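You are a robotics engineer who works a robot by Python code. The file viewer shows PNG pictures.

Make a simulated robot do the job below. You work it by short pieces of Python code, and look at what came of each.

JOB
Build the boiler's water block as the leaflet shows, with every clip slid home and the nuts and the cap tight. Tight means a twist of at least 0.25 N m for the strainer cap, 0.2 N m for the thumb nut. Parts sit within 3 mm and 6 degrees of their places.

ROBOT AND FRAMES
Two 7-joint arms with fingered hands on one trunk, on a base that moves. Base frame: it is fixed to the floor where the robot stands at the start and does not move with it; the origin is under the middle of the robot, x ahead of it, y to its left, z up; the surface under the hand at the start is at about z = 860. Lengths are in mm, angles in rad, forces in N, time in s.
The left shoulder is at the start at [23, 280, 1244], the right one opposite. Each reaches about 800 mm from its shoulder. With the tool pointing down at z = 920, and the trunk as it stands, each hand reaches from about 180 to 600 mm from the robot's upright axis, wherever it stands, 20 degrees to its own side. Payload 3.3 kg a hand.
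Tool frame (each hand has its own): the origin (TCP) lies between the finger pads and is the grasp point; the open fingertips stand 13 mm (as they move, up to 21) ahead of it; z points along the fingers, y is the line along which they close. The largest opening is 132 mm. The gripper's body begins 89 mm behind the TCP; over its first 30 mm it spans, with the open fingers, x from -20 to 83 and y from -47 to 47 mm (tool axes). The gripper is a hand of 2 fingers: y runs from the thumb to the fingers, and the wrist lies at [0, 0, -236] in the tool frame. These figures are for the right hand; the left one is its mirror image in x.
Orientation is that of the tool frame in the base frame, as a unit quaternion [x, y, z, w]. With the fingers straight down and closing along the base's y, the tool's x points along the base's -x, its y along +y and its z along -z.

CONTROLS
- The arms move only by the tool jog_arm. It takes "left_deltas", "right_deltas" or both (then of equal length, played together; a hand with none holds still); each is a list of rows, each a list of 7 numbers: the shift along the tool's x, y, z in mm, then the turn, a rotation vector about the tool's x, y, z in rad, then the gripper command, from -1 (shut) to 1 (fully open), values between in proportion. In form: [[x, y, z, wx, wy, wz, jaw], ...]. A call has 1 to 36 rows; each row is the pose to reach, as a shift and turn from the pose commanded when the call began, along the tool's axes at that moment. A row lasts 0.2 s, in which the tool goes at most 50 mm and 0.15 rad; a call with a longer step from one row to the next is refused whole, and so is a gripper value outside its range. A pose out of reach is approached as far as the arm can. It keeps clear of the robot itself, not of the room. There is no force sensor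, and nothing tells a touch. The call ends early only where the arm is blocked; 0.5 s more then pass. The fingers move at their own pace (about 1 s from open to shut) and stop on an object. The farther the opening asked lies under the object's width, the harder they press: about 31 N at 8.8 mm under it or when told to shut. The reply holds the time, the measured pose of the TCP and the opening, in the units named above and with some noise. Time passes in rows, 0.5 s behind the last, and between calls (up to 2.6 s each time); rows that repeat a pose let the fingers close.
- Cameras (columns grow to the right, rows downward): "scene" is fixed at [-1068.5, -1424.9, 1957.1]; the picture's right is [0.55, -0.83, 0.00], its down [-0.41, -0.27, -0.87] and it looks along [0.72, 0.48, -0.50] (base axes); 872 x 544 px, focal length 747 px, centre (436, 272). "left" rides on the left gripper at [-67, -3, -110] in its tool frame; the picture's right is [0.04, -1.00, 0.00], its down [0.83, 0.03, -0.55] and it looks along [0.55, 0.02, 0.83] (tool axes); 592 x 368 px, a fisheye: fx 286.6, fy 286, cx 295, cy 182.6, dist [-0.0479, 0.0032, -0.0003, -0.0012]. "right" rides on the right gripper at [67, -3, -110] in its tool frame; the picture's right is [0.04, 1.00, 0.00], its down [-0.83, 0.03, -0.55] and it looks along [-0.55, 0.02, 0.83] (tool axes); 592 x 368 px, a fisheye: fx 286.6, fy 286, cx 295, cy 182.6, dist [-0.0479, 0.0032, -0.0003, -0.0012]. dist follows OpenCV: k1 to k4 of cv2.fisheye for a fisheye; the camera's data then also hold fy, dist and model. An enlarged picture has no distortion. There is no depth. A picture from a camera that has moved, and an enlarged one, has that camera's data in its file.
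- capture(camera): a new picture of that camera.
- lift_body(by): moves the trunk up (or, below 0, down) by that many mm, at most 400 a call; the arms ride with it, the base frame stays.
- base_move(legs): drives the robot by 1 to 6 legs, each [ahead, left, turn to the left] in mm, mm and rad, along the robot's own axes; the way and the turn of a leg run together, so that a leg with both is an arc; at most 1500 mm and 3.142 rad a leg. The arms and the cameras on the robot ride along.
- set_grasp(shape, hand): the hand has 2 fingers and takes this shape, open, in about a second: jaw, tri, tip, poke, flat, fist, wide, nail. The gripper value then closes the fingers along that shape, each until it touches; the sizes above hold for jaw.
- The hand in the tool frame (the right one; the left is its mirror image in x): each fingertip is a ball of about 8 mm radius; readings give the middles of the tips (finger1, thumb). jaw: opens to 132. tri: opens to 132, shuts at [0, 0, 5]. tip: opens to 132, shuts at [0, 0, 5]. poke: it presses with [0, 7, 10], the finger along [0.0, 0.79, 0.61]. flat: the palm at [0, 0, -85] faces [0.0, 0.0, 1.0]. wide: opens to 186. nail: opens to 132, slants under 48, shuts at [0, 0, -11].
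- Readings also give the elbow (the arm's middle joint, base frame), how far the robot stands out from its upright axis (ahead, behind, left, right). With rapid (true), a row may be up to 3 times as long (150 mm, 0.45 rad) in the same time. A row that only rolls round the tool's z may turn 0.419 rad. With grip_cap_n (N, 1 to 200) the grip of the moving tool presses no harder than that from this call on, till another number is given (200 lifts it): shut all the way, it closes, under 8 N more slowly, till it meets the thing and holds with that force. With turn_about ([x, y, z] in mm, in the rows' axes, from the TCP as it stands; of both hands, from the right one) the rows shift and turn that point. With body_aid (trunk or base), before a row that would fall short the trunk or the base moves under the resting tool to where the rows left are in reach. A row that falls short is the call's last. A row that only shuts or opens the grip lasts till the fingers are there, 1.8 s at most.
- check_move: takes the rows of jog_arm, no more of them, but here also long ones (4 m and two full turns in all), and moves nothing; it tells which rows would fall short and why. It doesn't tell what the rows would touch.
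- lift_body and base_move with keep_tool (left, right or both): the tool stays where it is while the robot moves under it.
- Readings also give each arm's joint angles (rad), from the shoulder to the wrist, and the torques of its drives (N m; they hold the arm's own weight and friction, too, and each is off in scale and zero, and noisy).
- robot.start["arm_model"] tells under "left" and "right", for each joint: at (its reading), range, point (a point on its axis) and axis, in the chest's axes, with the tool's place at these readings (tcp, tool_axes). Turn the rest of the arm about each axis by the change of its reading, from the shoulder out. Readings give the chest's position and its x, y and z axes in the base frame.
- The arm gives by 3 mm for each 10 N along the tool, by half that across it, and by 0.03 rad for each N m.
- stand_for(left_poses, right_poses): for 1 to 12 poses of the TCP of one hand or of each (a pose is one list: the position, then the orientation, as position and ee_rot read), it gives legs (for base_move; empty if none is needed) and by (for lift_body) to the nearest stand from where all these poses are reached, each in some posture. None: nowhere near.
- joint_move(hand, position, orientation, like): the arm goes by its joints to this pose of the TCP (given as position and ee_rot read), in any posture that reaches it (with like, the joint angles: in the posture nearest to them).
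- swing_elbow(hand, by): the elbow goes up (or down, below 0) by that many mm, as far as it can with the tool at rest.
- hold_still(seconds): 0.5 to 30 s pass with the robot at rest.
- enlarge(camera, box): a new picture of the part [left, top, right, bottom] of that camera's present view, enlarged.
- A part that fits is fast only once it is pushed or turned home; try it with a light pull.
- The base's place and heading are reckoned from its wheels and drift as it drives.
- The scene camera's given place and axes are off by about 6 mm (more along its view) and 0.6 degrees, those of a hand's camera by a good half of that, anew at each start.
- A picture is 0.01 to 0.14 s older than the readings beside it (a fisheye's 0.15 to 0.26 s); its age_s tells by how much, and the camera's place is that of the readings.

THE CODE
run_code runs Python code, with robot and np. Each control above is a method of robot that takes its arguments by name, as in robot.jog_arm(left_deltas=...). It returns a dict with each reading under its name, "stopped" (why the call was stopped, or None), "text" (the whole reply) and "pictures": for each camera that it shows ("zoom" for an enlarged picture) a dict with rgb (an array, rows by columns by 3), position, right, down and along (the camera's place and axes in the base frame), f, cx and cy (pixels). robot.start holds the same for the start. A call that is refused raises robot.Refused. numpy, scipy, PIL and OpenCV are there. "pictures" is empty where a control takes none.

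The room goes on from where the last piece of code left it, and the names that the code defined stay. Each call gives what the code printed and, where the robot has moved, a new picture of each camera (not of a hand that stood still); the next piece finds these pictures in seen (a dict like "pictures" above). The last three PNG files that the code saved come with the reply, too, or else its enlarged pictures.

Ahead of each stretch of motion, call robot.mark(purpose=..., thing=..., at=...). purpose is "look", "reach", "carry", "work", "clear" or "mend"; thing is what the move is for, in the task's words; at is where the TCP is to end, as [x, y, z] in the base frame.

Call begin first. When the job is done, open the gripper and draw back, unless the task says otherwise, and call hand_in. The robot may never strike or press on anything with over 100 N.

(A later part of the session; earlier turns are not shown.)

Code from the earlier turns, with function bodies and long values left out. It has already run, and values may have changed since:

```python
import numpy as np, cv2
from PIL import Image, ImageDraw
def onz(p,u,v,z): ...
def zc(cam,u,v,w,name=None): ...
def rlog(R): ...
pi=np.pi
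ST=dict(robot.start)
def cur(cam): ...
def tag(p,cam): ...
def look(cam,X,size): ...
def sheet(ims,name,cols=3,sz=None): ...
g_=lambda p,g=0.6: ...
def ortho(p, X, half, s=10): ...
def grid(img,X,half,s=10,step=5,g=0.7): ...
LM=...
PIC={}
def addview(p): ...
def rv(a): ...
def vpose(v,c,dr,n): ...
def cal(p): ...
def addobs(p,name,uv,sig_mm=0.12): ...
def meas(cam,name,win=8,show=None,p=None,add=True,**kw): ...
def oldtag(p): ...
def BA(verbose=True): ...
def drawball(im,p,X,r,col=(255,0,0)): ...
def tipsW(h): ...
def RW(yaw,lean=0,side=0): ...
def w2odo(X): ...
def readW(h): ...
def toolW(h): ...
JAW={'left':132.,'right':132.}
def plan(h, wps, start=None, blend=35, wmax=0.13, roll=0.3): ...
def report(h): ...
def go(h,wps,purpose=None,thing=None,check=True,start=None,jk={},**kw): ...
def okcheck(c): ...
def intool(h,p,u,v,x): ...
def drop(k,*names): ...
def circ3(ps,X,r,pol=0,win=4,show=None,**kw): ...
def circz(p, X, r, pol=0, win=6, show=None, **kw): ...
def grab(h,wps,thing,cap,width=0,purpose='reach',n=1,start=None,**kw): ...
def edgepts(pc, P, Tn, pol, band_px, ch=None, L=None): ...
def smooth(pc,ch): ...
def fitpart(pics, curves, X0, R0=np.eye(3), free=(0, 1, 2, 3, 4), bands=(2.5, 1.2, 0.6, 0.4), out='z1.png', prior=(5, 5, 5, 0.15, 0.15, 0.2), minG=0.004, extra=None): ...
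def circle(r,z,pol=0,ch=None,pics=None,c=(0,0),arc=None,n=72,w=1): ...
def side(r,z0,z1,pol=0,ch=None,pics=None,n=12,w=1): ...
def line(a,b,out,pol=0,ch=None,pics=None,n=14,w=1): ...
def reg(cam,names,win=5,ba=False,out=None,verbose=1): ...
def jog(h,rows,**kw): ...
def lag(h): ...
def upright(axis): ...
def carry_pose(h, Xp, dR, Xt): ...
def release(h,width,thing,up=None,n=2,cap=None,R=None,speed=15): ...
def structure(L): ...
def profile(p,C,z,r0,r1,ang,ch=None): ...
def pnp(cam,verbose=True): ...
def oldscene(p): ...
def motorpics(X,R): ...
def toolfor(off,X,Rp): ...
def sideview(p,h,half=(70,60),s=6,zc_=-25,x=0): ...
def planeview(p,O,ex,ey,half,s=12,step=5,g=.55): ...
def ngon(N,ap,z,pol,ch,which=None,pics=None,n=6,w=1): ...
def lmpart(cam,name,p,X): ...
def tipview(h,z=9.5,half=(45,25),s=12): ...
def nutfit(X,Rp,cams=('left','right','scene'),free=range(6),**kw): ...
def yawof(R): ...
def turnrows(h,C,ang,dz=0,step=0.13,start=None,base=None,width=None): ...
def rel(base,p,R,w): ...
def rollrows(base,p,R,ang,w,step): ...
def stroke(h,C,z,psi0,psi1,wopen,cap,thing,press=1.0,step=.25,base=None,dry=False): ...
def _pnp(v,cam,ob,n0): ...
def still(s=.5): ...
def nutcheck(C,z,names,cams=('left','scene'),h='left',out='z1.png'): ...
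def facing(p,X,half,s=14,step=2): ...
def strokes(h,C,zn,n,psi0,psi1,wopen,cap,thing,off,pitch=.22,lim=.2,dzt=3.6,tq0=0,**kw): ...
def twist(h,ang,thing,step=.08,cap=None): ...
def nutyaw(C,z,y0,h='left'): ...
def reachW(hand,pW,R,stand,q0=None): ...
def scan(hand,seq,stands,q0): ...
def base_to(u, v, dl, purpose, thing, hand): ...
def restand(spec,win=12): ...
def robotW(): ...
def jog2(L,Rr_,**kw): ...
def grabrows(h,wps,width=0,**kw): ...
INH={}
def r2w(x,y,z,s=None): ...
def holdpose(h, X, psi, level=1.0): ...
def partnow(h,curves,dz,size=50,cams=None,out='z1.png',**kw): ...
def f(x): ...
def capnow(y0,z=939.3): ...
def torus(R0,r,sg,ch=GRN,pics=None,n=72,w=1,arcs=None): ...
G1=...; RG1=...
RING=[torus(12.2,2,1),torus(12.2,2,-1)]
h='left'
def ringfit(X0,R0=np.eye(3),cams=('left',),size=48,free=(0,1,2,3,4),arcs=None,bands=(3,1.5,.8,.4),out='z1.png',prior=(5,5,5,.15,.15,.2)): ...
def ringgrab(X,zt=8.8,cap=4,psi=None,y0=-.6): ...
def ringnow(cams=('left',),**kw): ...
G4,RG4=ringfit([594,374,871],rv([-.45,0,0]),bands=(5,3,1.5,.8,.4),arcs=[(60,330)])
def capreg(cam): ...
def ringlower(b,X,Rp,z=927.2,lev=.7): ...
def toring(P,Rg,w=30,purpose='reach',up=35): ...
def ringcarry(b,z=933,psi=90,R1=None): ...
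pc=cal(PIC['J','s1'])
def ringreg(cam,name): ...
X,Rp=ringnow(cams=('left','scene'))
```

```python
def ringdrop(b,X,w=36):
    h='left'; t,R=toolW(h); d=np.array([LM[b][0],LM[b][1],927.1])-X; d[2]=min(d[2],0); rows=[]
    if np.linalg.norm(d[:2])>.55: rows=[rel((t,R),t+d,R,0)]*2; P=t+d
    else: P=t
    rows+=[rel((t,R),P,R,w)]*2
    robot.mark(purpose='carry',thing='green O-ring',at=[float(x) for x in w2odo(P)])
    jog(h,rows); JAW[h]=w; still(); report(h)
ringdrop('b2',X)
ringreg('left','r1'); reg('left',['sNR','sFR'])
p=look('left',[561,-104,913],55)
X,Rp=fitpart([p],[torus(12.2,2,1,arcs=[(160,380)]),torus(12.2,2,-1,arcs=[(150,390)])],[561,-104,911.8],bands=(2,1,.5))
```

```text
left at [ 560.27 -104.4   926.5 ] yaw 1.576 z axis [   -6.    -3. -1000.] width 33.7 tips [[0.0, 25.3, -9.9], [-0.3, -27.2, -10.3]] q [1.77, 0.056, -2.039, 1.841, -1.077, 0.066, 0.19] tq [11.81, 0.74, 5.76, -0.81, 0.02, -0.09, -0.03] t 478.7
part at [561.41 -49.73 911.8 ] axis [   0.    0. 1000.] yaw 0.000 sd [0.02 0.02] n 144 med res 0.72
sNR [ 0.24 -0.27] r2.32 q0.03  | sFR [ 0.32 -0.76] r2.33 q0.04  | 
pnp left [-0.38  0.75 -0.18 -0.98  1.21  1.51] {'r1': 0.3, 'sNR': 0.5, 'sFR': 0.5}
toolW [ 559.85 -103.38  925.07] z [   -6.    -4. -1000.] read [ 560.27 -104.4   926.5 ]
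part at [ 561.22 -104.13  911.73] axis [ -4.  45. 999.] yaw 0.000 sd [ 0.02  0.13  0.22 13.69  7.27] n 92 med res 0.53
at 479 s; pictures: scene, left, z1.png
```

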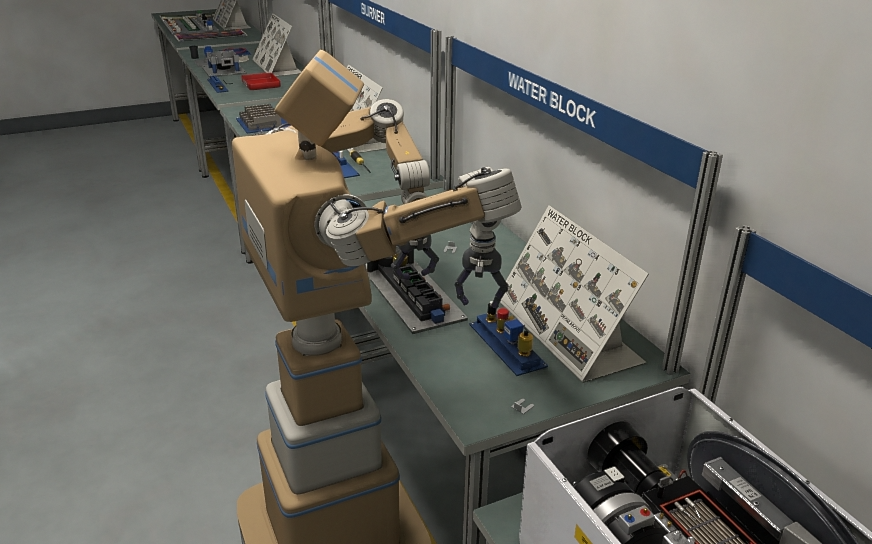

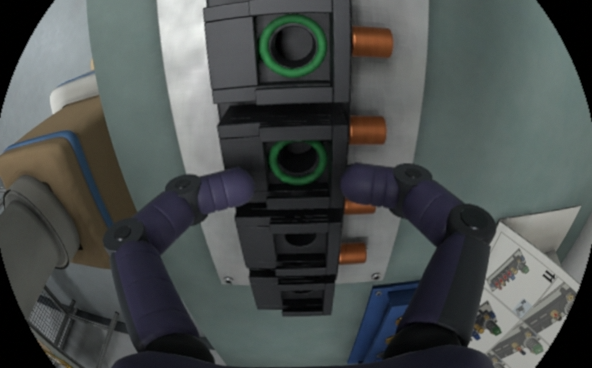

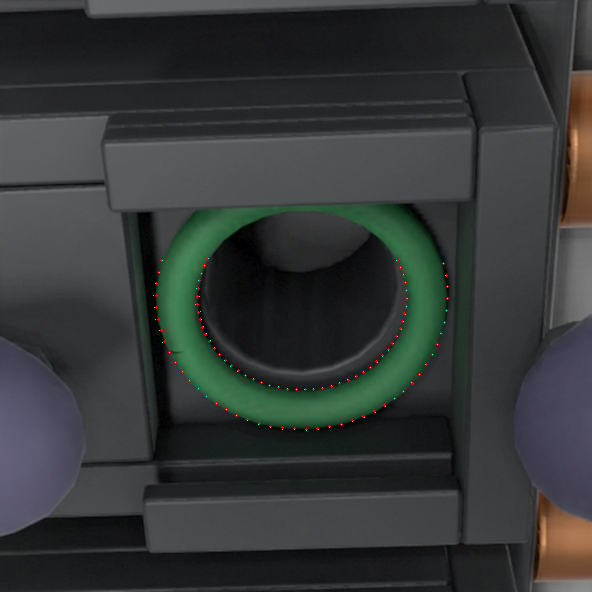

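```python
LM['r2']=np.array([561.2,-104.1,911.8])
def tilted(ax,psi=pi/2):
    ax=np.array(ax,float); ax/=np.linalg.norm(ax); return upright(ax).T@RW(psi)
Rg=tilted([0.0,.494,.869]); print(Rg[:,2]); P=G1-Rg@[0,-.5,10]
scan('left',[('g1',P,Rg),('g4',G4,tilted([0,.445,.896]))],[robotW()],ST['left_joint angles'])
t,R=toolW(h); ym=lambda f:rv(rlog(Rg@R.T)*f)@R
wps=[(t+[0,0,40],None,None,25),([570,10,1035],ym(0),None,48),([590,170,1035],ym(.3),30,48),(P-Rg[:,2]*50,Rg,None,42),(P,None,None,14)]
go(h,wps,'reach','green O-ring',blend=[25,45,50,25]); still()
reg('left',['tS1','tS2','sNL','sFL'],out='z2.png')
X,Rp=ringfit(G1,RG1); t,R=toolW(h); print(R.T@(X-t),R.T@Rp[:,2])
tipview('left',z=-10.6,half=(40,25),s=14).save('z3.png')
```

```text
[ 0.   -0.49 -0.87]
(np.float64(242.01732862829692), np.float64(-197.2904996853712), np.float64(-0.004773233682303032), 40.40000000000009) g1:0(e1.32 w-0.67 r-1.2) g4:0(e0.35 w-0.51 r-1.4)
17 rows; aim [596.26 228.06 881.6 ]
left at [596.23 226.99 879.4 ] yaw 1.566 z axis [  -3. -496. -869.] width 29.8 tips [[0.7, 23.1, -9.6], [0.1, -22.4, -11.6]] q [1.539, 1.108, -2.149, 1.312, -0.817, 0.63, -1.265] tq [9.83, -0.05, 5.5, -0.74, 0.3, 0.24, 0.03] t 483.2
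tS1 [5. 5.] r1.52 qnan DROPPED | tS2 [ 3.13 -4.23] r1.62 q0.06  | sNL [0.92 0.05] r2.65 q0.27 DROPPED | sFL [ 0.74 -5.27] r2.35 q0.05  | 
pnp left [-0.15  0.47 -1.27  1.99  0.93  1.59] {'tS2': 0.1, 'sFL': 0.1}
toolW [596.81 226.95 878.22] z [  -2. -495. -869.] read [596.18 227.08 879.5 ]
part at [596.55 221.78 872.12] axis [ -4. 527. 850.] yaw -0.001 sd [0.01 0.15 0.09 4.16 4.87] n 141 med res 0.58
[1.48 0.24 7.87] [-0.04  0.01 -1.  ]
at 484 s; pictures: scene, left, z2.png, z1.png, z3.png
```

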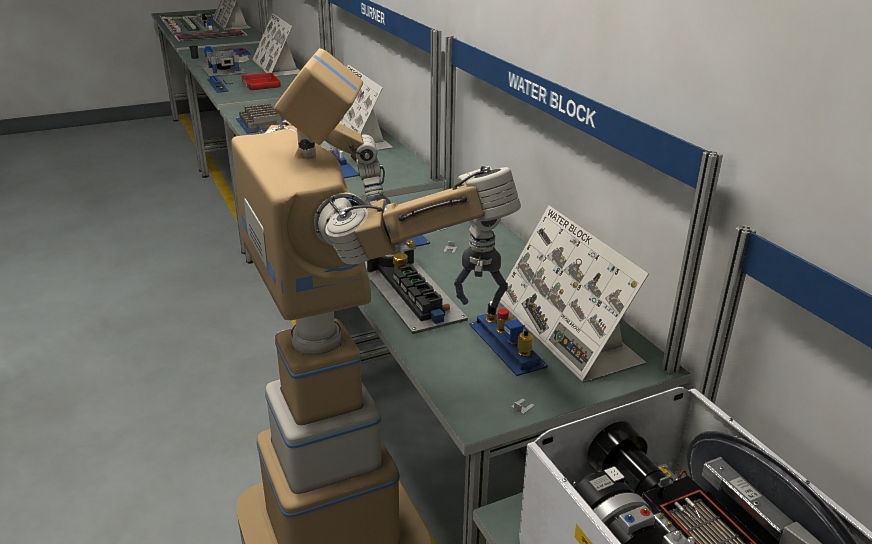

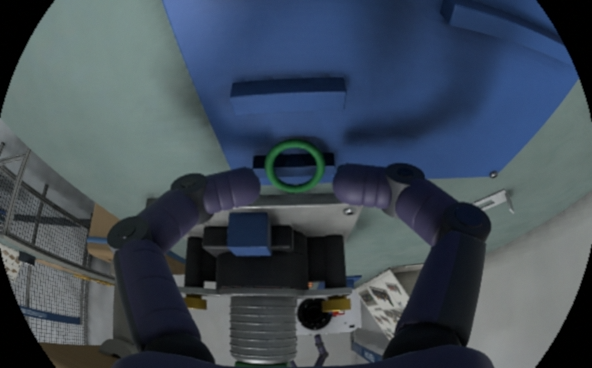

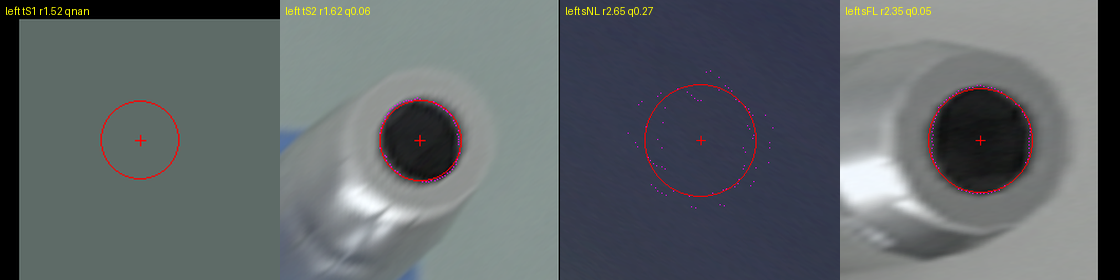

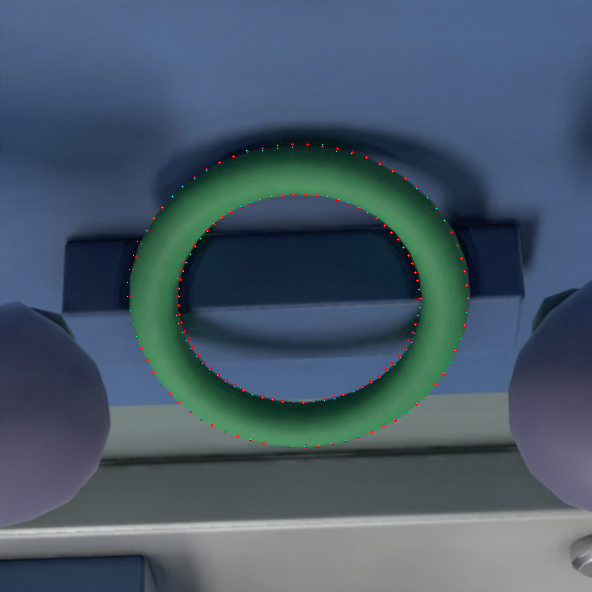

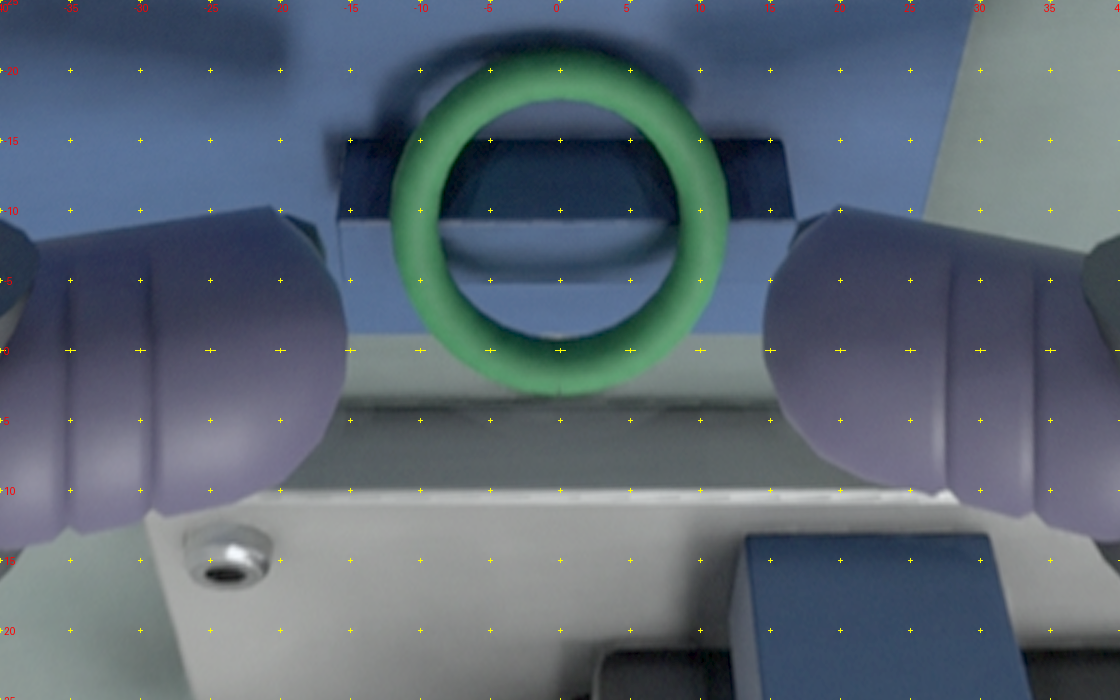

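```python
Xr=.35*X+.65*G1; print(R.T@(Xr-t))
P=Xr-R@[0.2,-.4,-2.7]; print(P)
grab(h,[(P,None,None,3.5)],'green O-ring',5)
still(); report(h); INH[h]=(np.array([0,-.5,-1.8]),np.diag([1,-1,-1.]))
reg('left',['tS2','sFL']); X,Rp=ringnow(); lag(h); tipview('left',z=-2,half=(40,25),s=14).save('z3.png')
```

```text
[0.98 0.11 6.99]
[596.28 221.49 870.19]
7 rows; aim [596.28 221.49 870.19]
left at [596.26 221.33 871.7 ] yaw 1.568 z axis [  -4. -499. -867.] width 23.0 tips [[0.3, 18.4, -11.5], [-1.1, -20.9, -12.1]] q [1.511, 1.098, -2.138, 1.314, -0.792, 0.618, -1.25] tq [9.88, 0.28, 4.94, -0.61, 0.18, 0.29, -0.05] t 485.8
left at [596.51 221.49 872.1 ] yaw 1.568 z axis [  -3. -497. -868.] width 22.5 tips [[0.1, 19.8, -11.1], [0.6, -19.7, -10.7]] q [1.511, 1.098, -2.138, 1.316, -0.794, 0.616, -1.25] tq [9.43, 0.8, 4.48, -1.06, 0.1, 0.48, -0.03] t 486.3
tS2 [-0.34 -1.07] r1.57 q0.04  | sFL [-0.31 -1.38] r2.30 q0.05  | 
pnp left [ 0.02  0.77 -0.05  0.77 -1.05  1.8 ] {'tS2': 0.1, 'sFL': 0.1}
toolW [597.52 221.69 871.2 ] z [  -2. -496. -868.] read [596.51 221.49 872.1 ]
part at [598.41 221.17 871.75] axis [  0. 538. 843.] yaw -1.573 sd [0.02 0.25 0.14 5.59 5.04] n 98 med res 0.39
in hand [ 0.72 -0.88 -0.22] [ -48.    2. -999.]
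actual-commanded [ 0.85  1.49 -0.34] [-0.86  2.13  1.98]
at 486 s; pictures: scene, left, z1.png, z3.png
```

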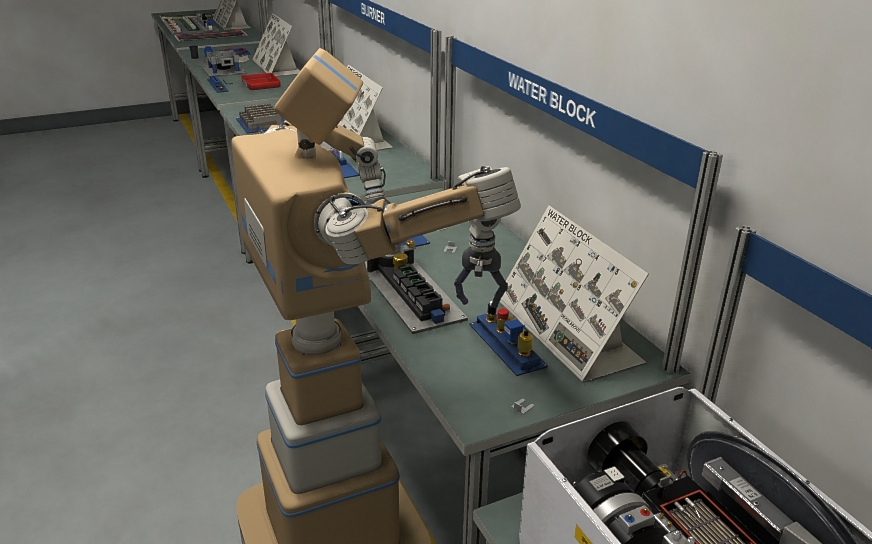

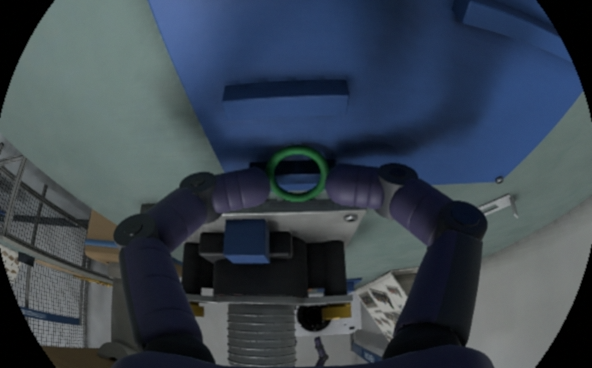

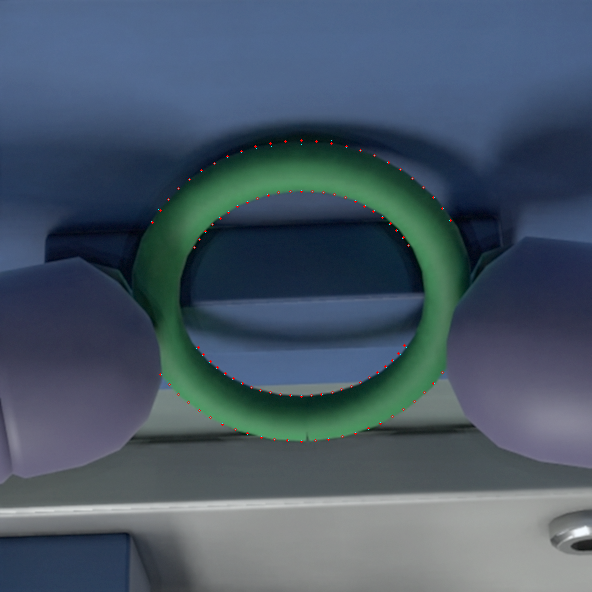

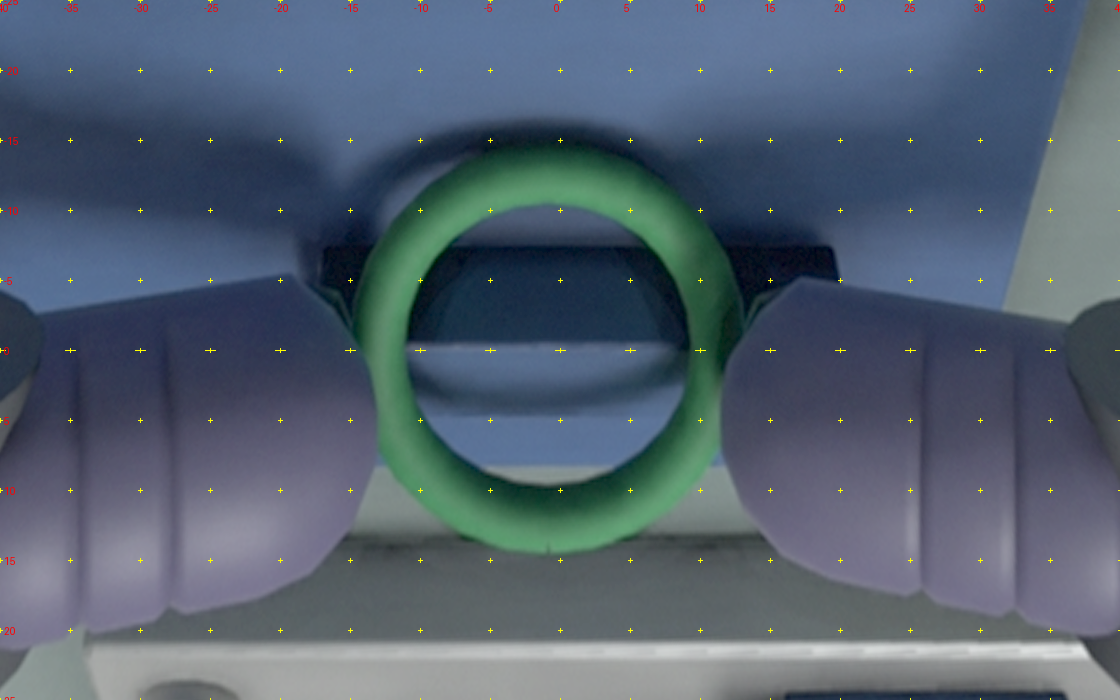

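```python
t,R=toolW(h)
go(h,[(t-R[:,2]*7+[0,0,2],None,None,3)],'carry','green O-ring'); still(1.0); report(h)
X,Rp=ringnow(); tipview('left',z=-2,half=(40,25),s=14).save('z3.png')
```

```text
5 rows; aim [597.54 225.16 879.28]
left at [597.56 223.58 879.4 ] yaw 1.568 z axis [  -4. -499. -867.] width 21.7 tips [[0.1, 19.8, -11.1], [0.6, -19.7, -10.7]] q [1.536, 1.107, -2.142, 1.314, -0.819, 0.627, -1.262] tq [9.94, -0.61, 4.98, -1.23, 0.19, 0.35, -0.05] t 487.7
left at [597.7  223.54 879.4 ] yaw 1.568 z axis [  -3. -497. -868.] width 21.7 tips [[0.1, 19.8, -11.1], [0.6, -19.7, -10.7]] q [1.536, 1.107, -2.142, 1.316, -0.819, 0.627, -1.262] tq [9.62, -0.27, 5.09, -1.53, 0.27, 0.28, -0.07] t 488.7
part at [597.29 227.13 879.95] axis [ 14. 503. 864.] yaw -1.566 sd [0.02 0.3  0.17 5.93 4.78] n 100 med res 0.42
in hand [-1.59 -0.23 -2.09] [   -8.   -10. -1000.]
at 489 s; pictures: scene, left, z1.png, z3.png
```

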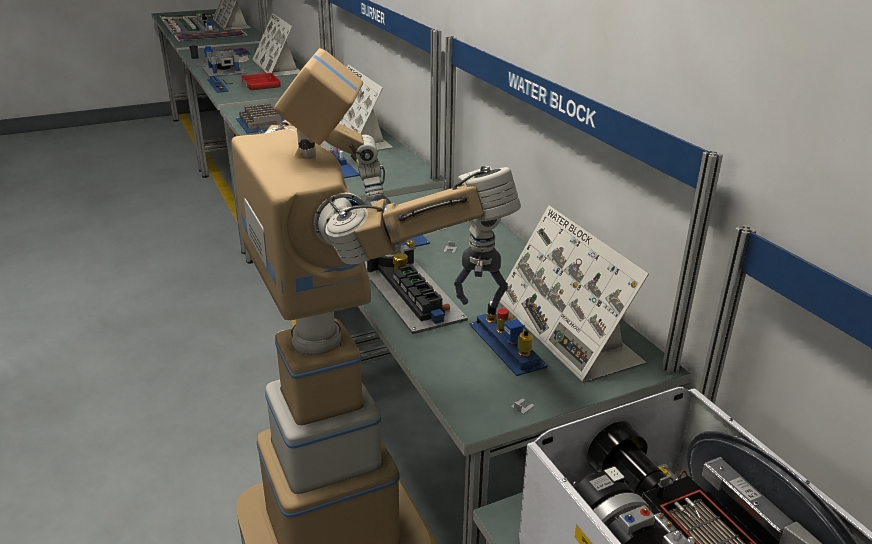

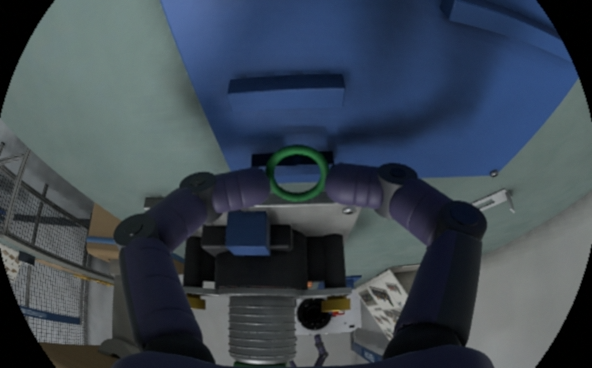

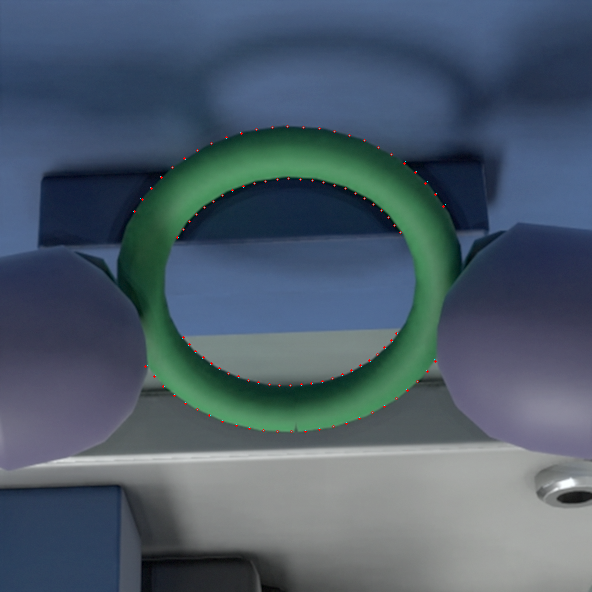

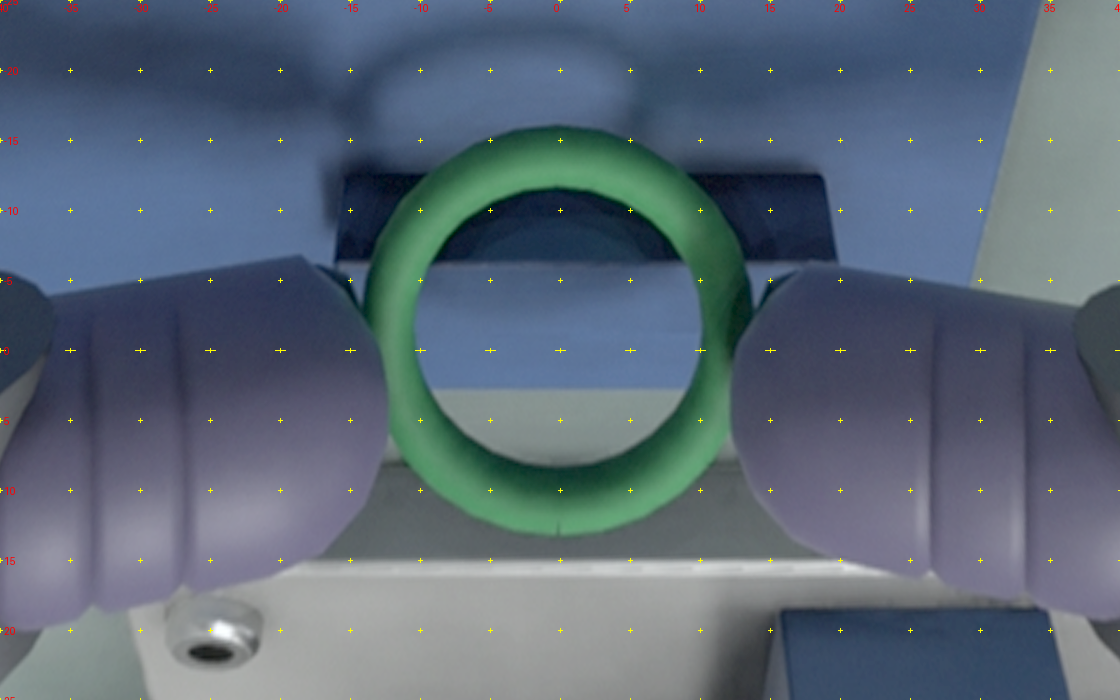

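```python
def ringcarry2(b,z=933):
    h='left'; t,R=toolW(h); B=np.array(LM[b]); Rg=RW(pi/2); P=np.array([B[0],B[1],z])-Rg@INH[h][0]
    ym=lambda f:rv(rlog(Rg@R.T)*f)@R
    wps=[(t+[0,0,35],ym(.1),None,18),([590,min(170,t[1]-10),1035],ym(.7),None,45),([570,10,1035],Rg,None,45),(P+[0,0,40],Rg,None,40),(P,None,None,14)]
    go(h,wps,'carry','green O-ring',blend=[25,50,45,25]); still()
ringcarry2('b3')
ringreg('left','r2'); reg('left',['sNR','sFR']); X,Rp=ringnow(cams=('left','scene'))
```

```text
18 rows; aim [ 560.77 -159.63  930.91]
left at [ 560.91 -159.26  933.6 ] yaw 1.576 z axis [   -3.    -1. -1000.] width 0.0 tips [[0.3, 3.3, -10.6], [-0.2, -7.7, -11.7]] q [1.754, -0.113, -1.979, 1.67, -1.126, 0.129, 0.209] tq [11.57, 0.85, 5.69, -1.04, -0.01, -0.15, 0.07] t 493.2
part at [ 561.8  -105.83  911.8 ] axis [   0.    0. 1000.] yaw 0.000 sd [0.02 0.02] n 144 med res 0.76
sNR [ 0.61 -1.06] r2.36 q0.04  | sFR [ 0.43 -1.32] r2.32 q0.04  | 
pnp left [-0.5   1.89  0.08 -1.75  0.83  0.92] {'r2': 0.6, 'sNR': 0.6, 'sFR': 0.6}
toolW [ 560.19 -159.09  932.37] z [   -2.    -4. -1000.] read [ 560.77 -159.23  933.6 ]
part at [ 557.61 -158.42  934.25] axis [229.  28. 973.] yaw -1.557 sd [ 0.19  0.19  0.19 23.76 29.54] n 33 med res 0.54
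in hand [-0.67  2.58 -1.88] [ -23. -228. -974.]
at 494 s; pictures: scene, left, z1.png
```

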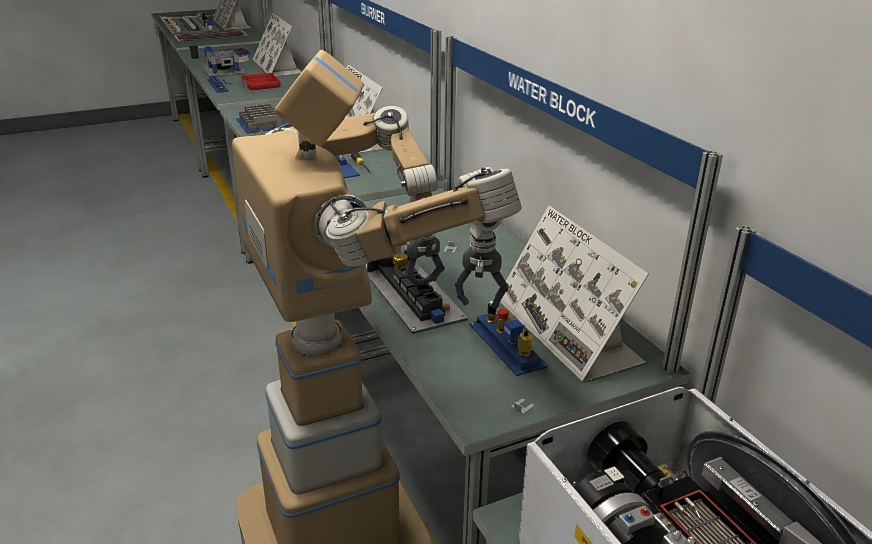

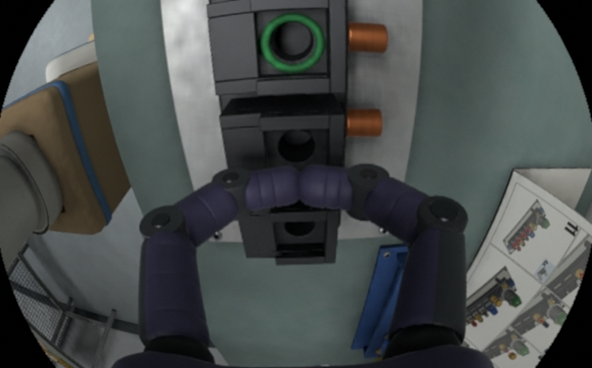

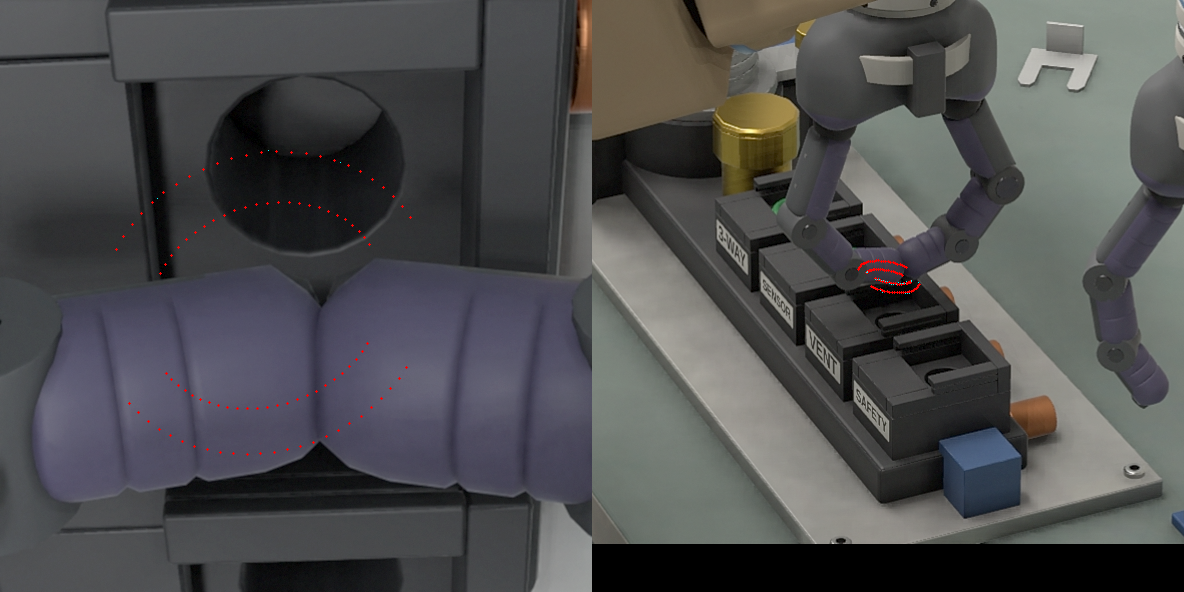

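```python
ims=[]
for c in [(400,235,110),(430,290,110),(470,350,160),(400,420,220),(300,480,220),(440,215,110)]:
    ims.append(g_(zc('scene',*c)))
sheet(ims[:4],'z1.png',2); sheet(ims[4:],'z2.png',2)
sheet([g_(cur('right')),g_(cur('left'))],'z3.png',2)
```

```text
at 494 s; pictures: z1.png, z2.png, z3.png
```

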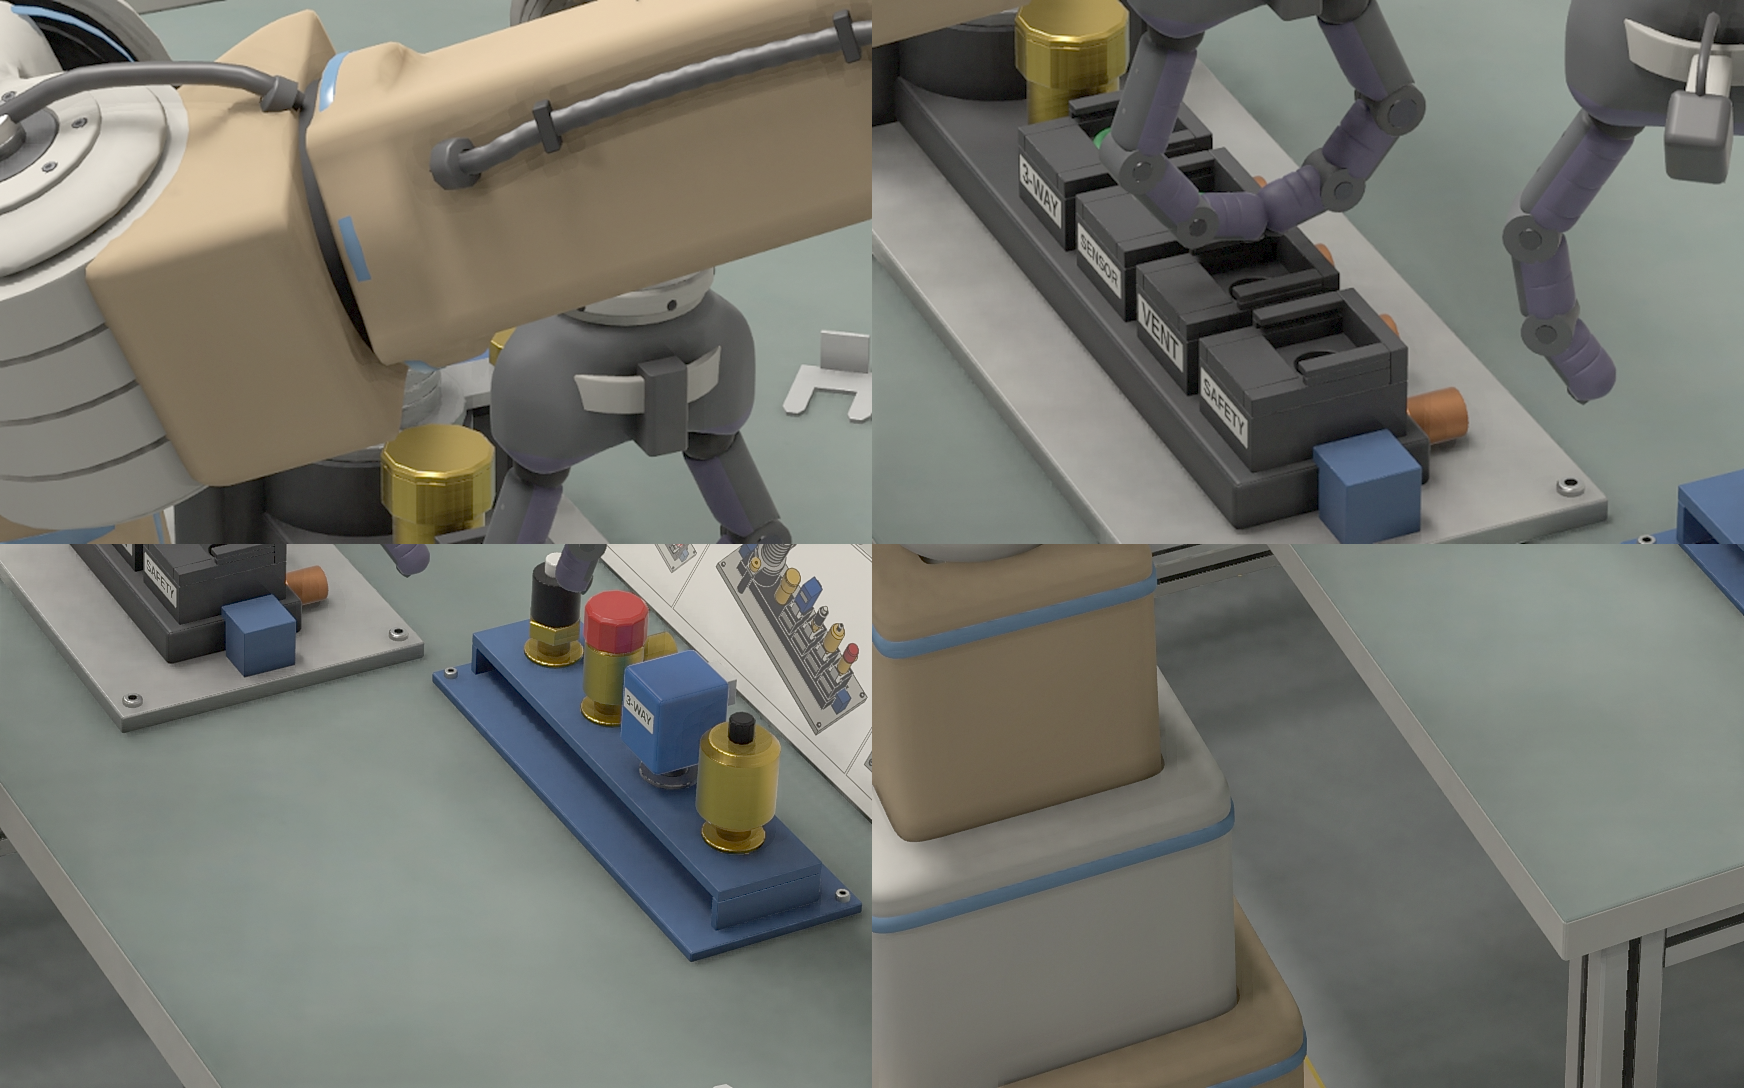

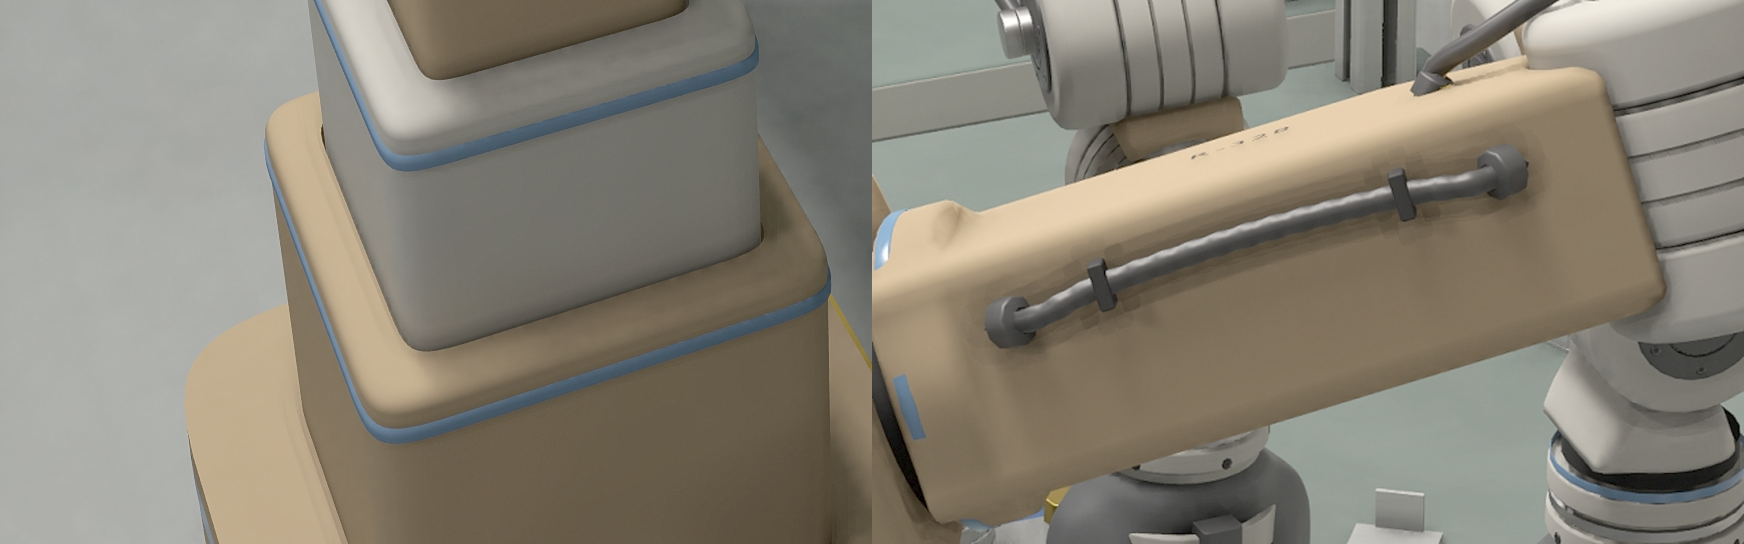

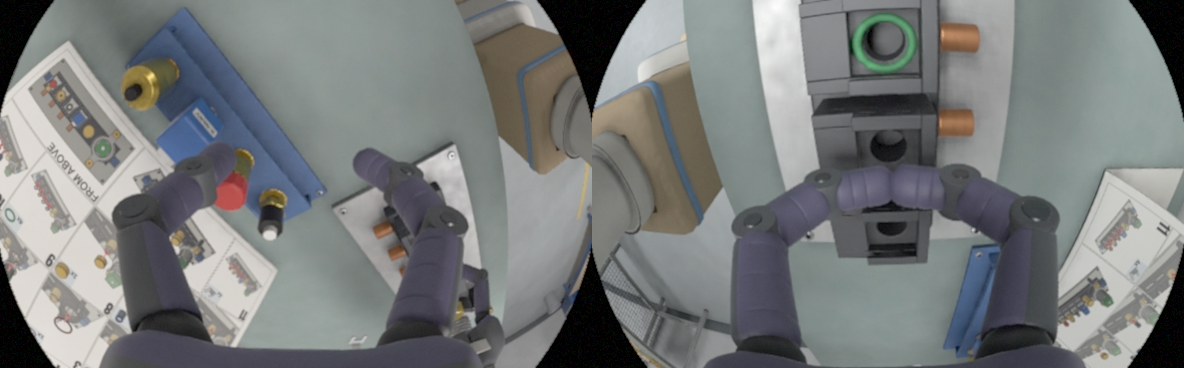

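```python
t,R=toolW(h)
go(h,[(t+[0,0,40],None,10,25),([570,10,1035],None,30,48),([590,170,1035],RW(np.radians(105)),None,48),([600,270,1000],RW(np.radians(115)),None,40)],'mend','green O-ring',blend=[25,45,50]); still()
Image.fromarray(cur('left')['rgb']).resize((1480,920),Image.BICUBIC).save('z1.png')
```

```text
14 rows; aim [ 600.  270. 1000.]
left at [ 601.46  266.04 1001.9 ] yaw 2.003 z axis [    7.     4. -1000.] width 28.5 tips [[0.0, 22.8, -10.9], [0.8, -23.4, -11.0]] q [2.142, 1.059, -2.293, 1.74, -1.304, 0.215, -0.524] tq [9.43, -5.82, 6.06, -2.08, 0.01, -0.08, 0.0] t 497.6
at 498 s; pictures: scene, left, z1.png
```

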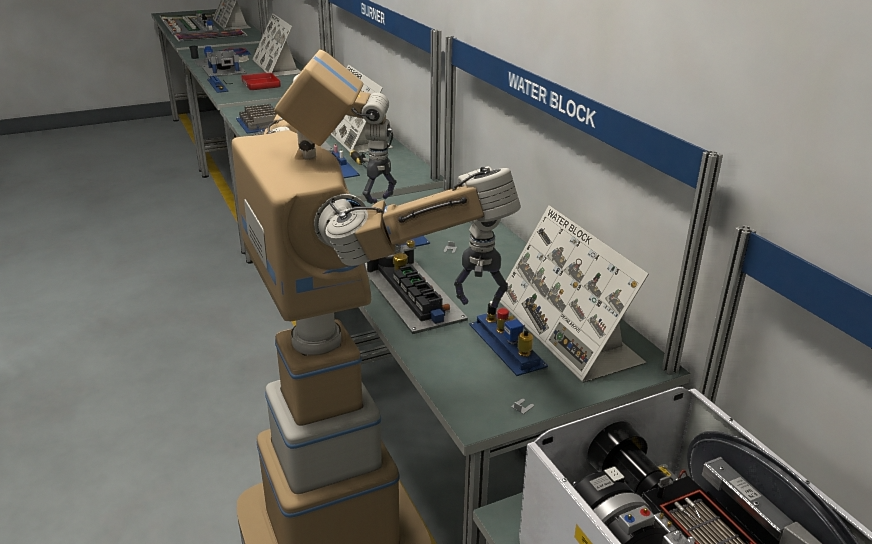

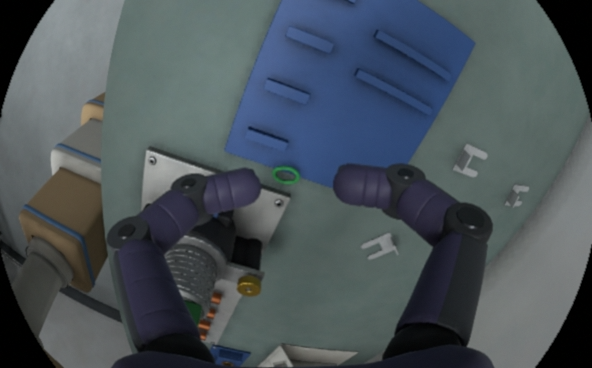

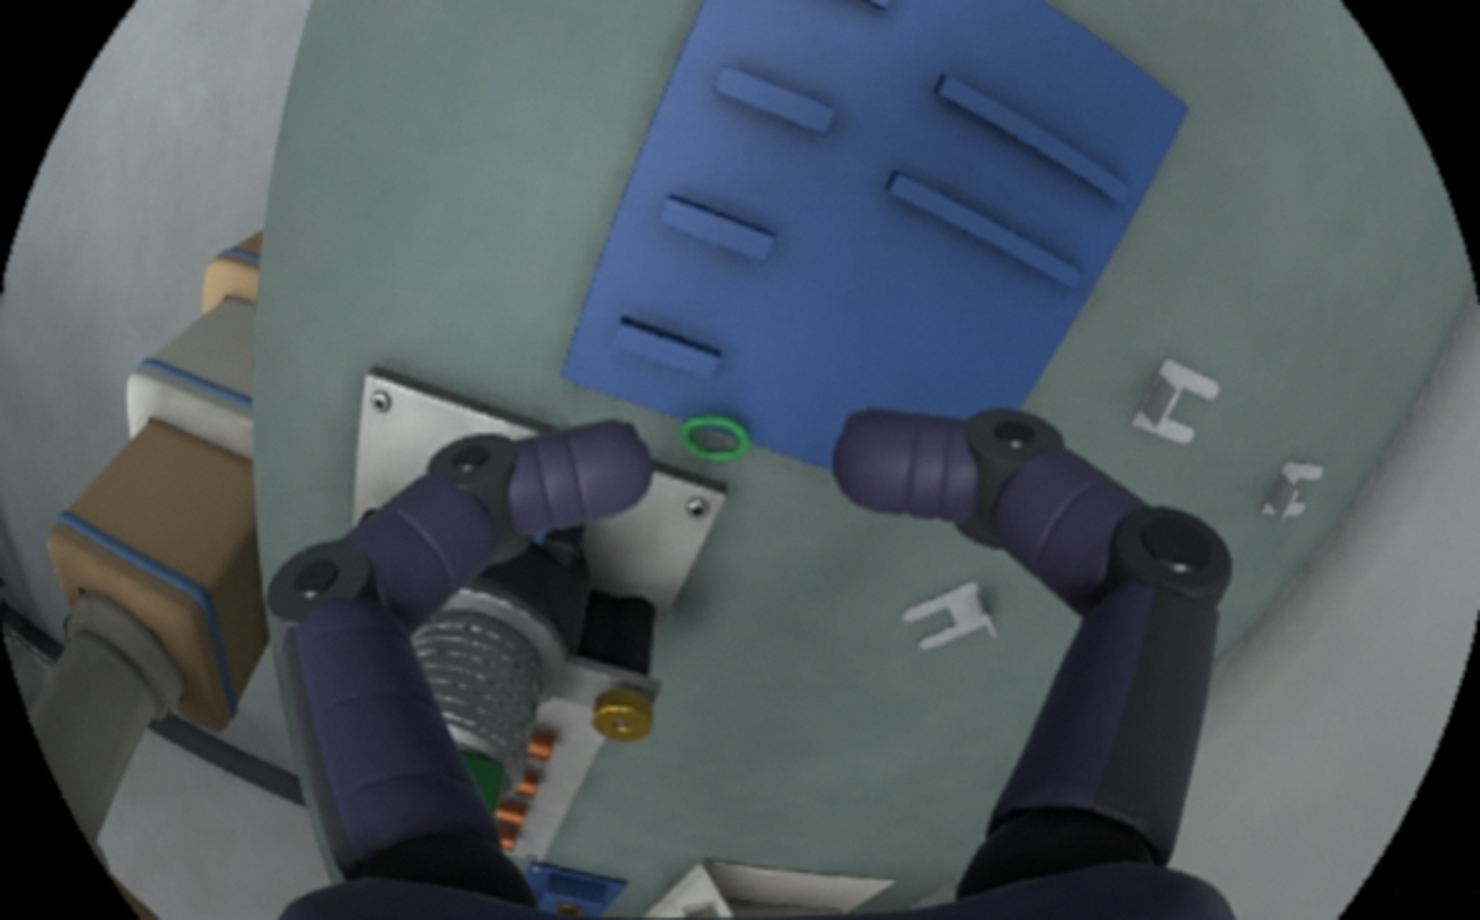

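```python
reg('left',['tS2','sNL','sFL','studF'])
pc=cal(cur('left')); X0=onz(pc,286,175,864); print(X0)
G5,RG5=ringfit(X0,rv([.35,0,0]),size=70,bands=(5,3,1.5,.8,.4)); PIC['K','g5']=look('left',G5,70)
pc=cal(look('left',G5,110)); sheet([grid(ortho(pc,[G5[0],G5[1],z],45,s=8),[G5[0],G5[1],z],45,s=8) for z in(864.6,867.6)],'z2.png',2)
for k,X_ in dict(clip1=[785,130,860],clip2=[810,274,860],clip3=[940,267,860]).items(): PIC['K',k]=look('left',X_,90)
```

```text
tS2 [-2.87  2.18] r1.32 q0.23 DROPPED | sNL [1.12 0.45] r2.37 q0.00  | sFL [1.14 0.4 ] r2.35 q0.00  | studF [1.08 0.29] r2.00 q0.03  | 
pnp left [-0.6  -0.39 -0.11 -0.28  1.53 -0.75] {'sNL': 0.0, 'sFL': 0.1, 'studF': 0.1}
toolW [ 602.16  266.19 1000.36] z [    4.     4. -1000.] read [ 601.35  266.21 1001.9 ]
Traceback (most recent call last):
  File "code159", line 2, in <module>
    pc=cal(cur('left')); X0=onz(pc,286,175,864); print(X0)
  File "code23", line 22, in cal
    k=addview(p); v=VW[k]; pos,R=vpose(v,CAL[p['cam']],DRIFT.get(v['stand']),VN[k])
  File "code23", line 10, in addview
    k=vkey(p)
  File "code23", line 6, in vkey
    def vkey(p): return ('scene',0) if p['cam']=='scene' else (p['cam'],p['vid'])
                                       ~^^^^^^^
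KeyError: 'cam'
at 498 s; pictures: 1357_zoom.png, 1358_zoom.png, 1359_zoom.png
```

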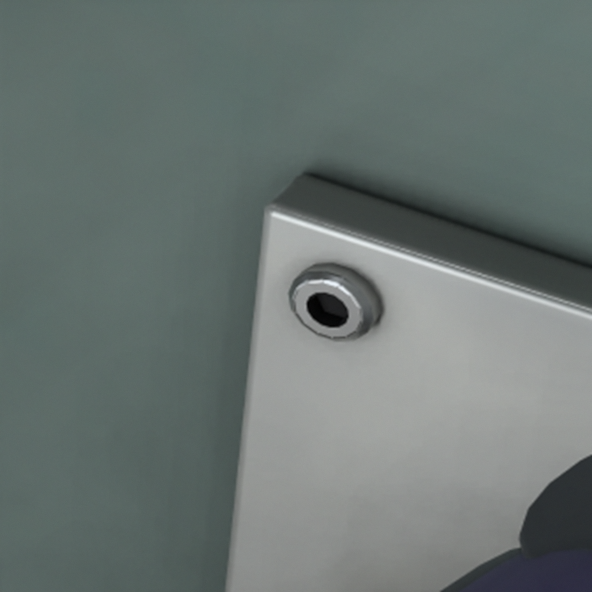

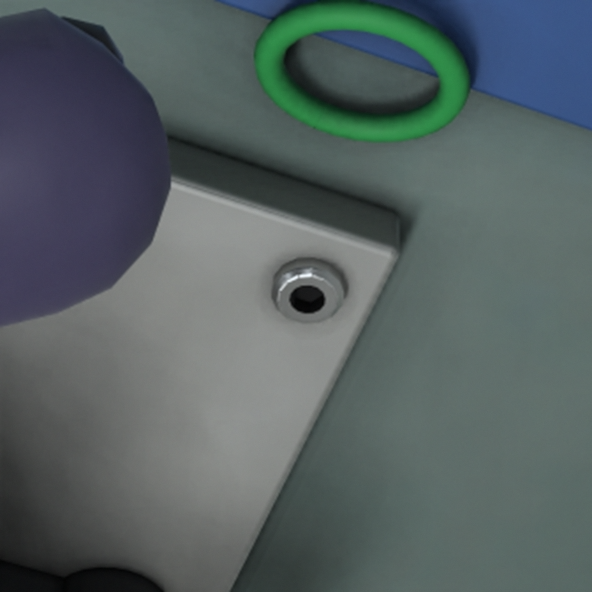

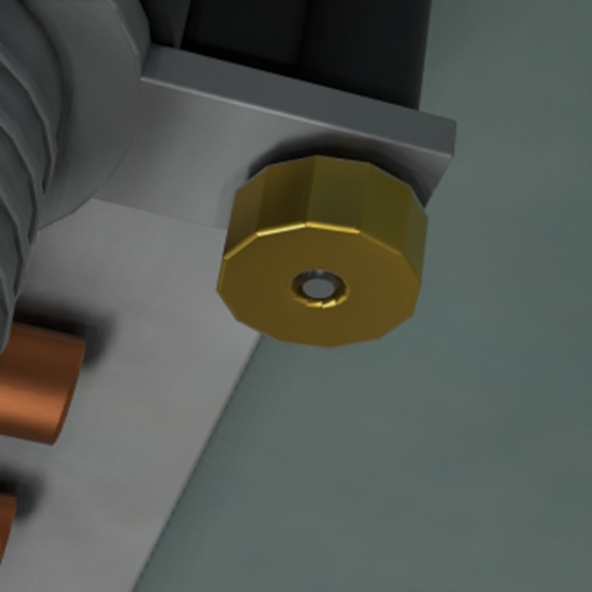

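```python
pc=cal(tag(cur('left'),'left')); X0=onz(pc,286,175,864); print(X0)
G5,RG5=ringfit(X0,rv([.35,0,0]),size=70,bands=(5,3,1.5,.8,.4)); PIC['K','g5']=look('left',G5,70)
pc=cal(look('left',G5,110)); sheet([grid(ortho(pc,[G5[0],G5[1],z],45,s=8),[G5[0],G5[1],z],45,s=8) for z in(864.6,867.6)],'z2.png',2)
for k,X_ in dict(clip1=[785,130,860],clip2=[810,274,860],clip3=[940,267,860]).items(): PIC['K',k]=look('left',X_,90)
```

```text
[627.6  183.92 864.  ]
part at [627.97 183.54 864.01] axis [  -1. -390.  921.] yaw -0.000 sd [0.1  0.27 0.46 3.02 3.29] n 144 med res 0.53
at 498 s; pictures: z1.png, z2.png
```

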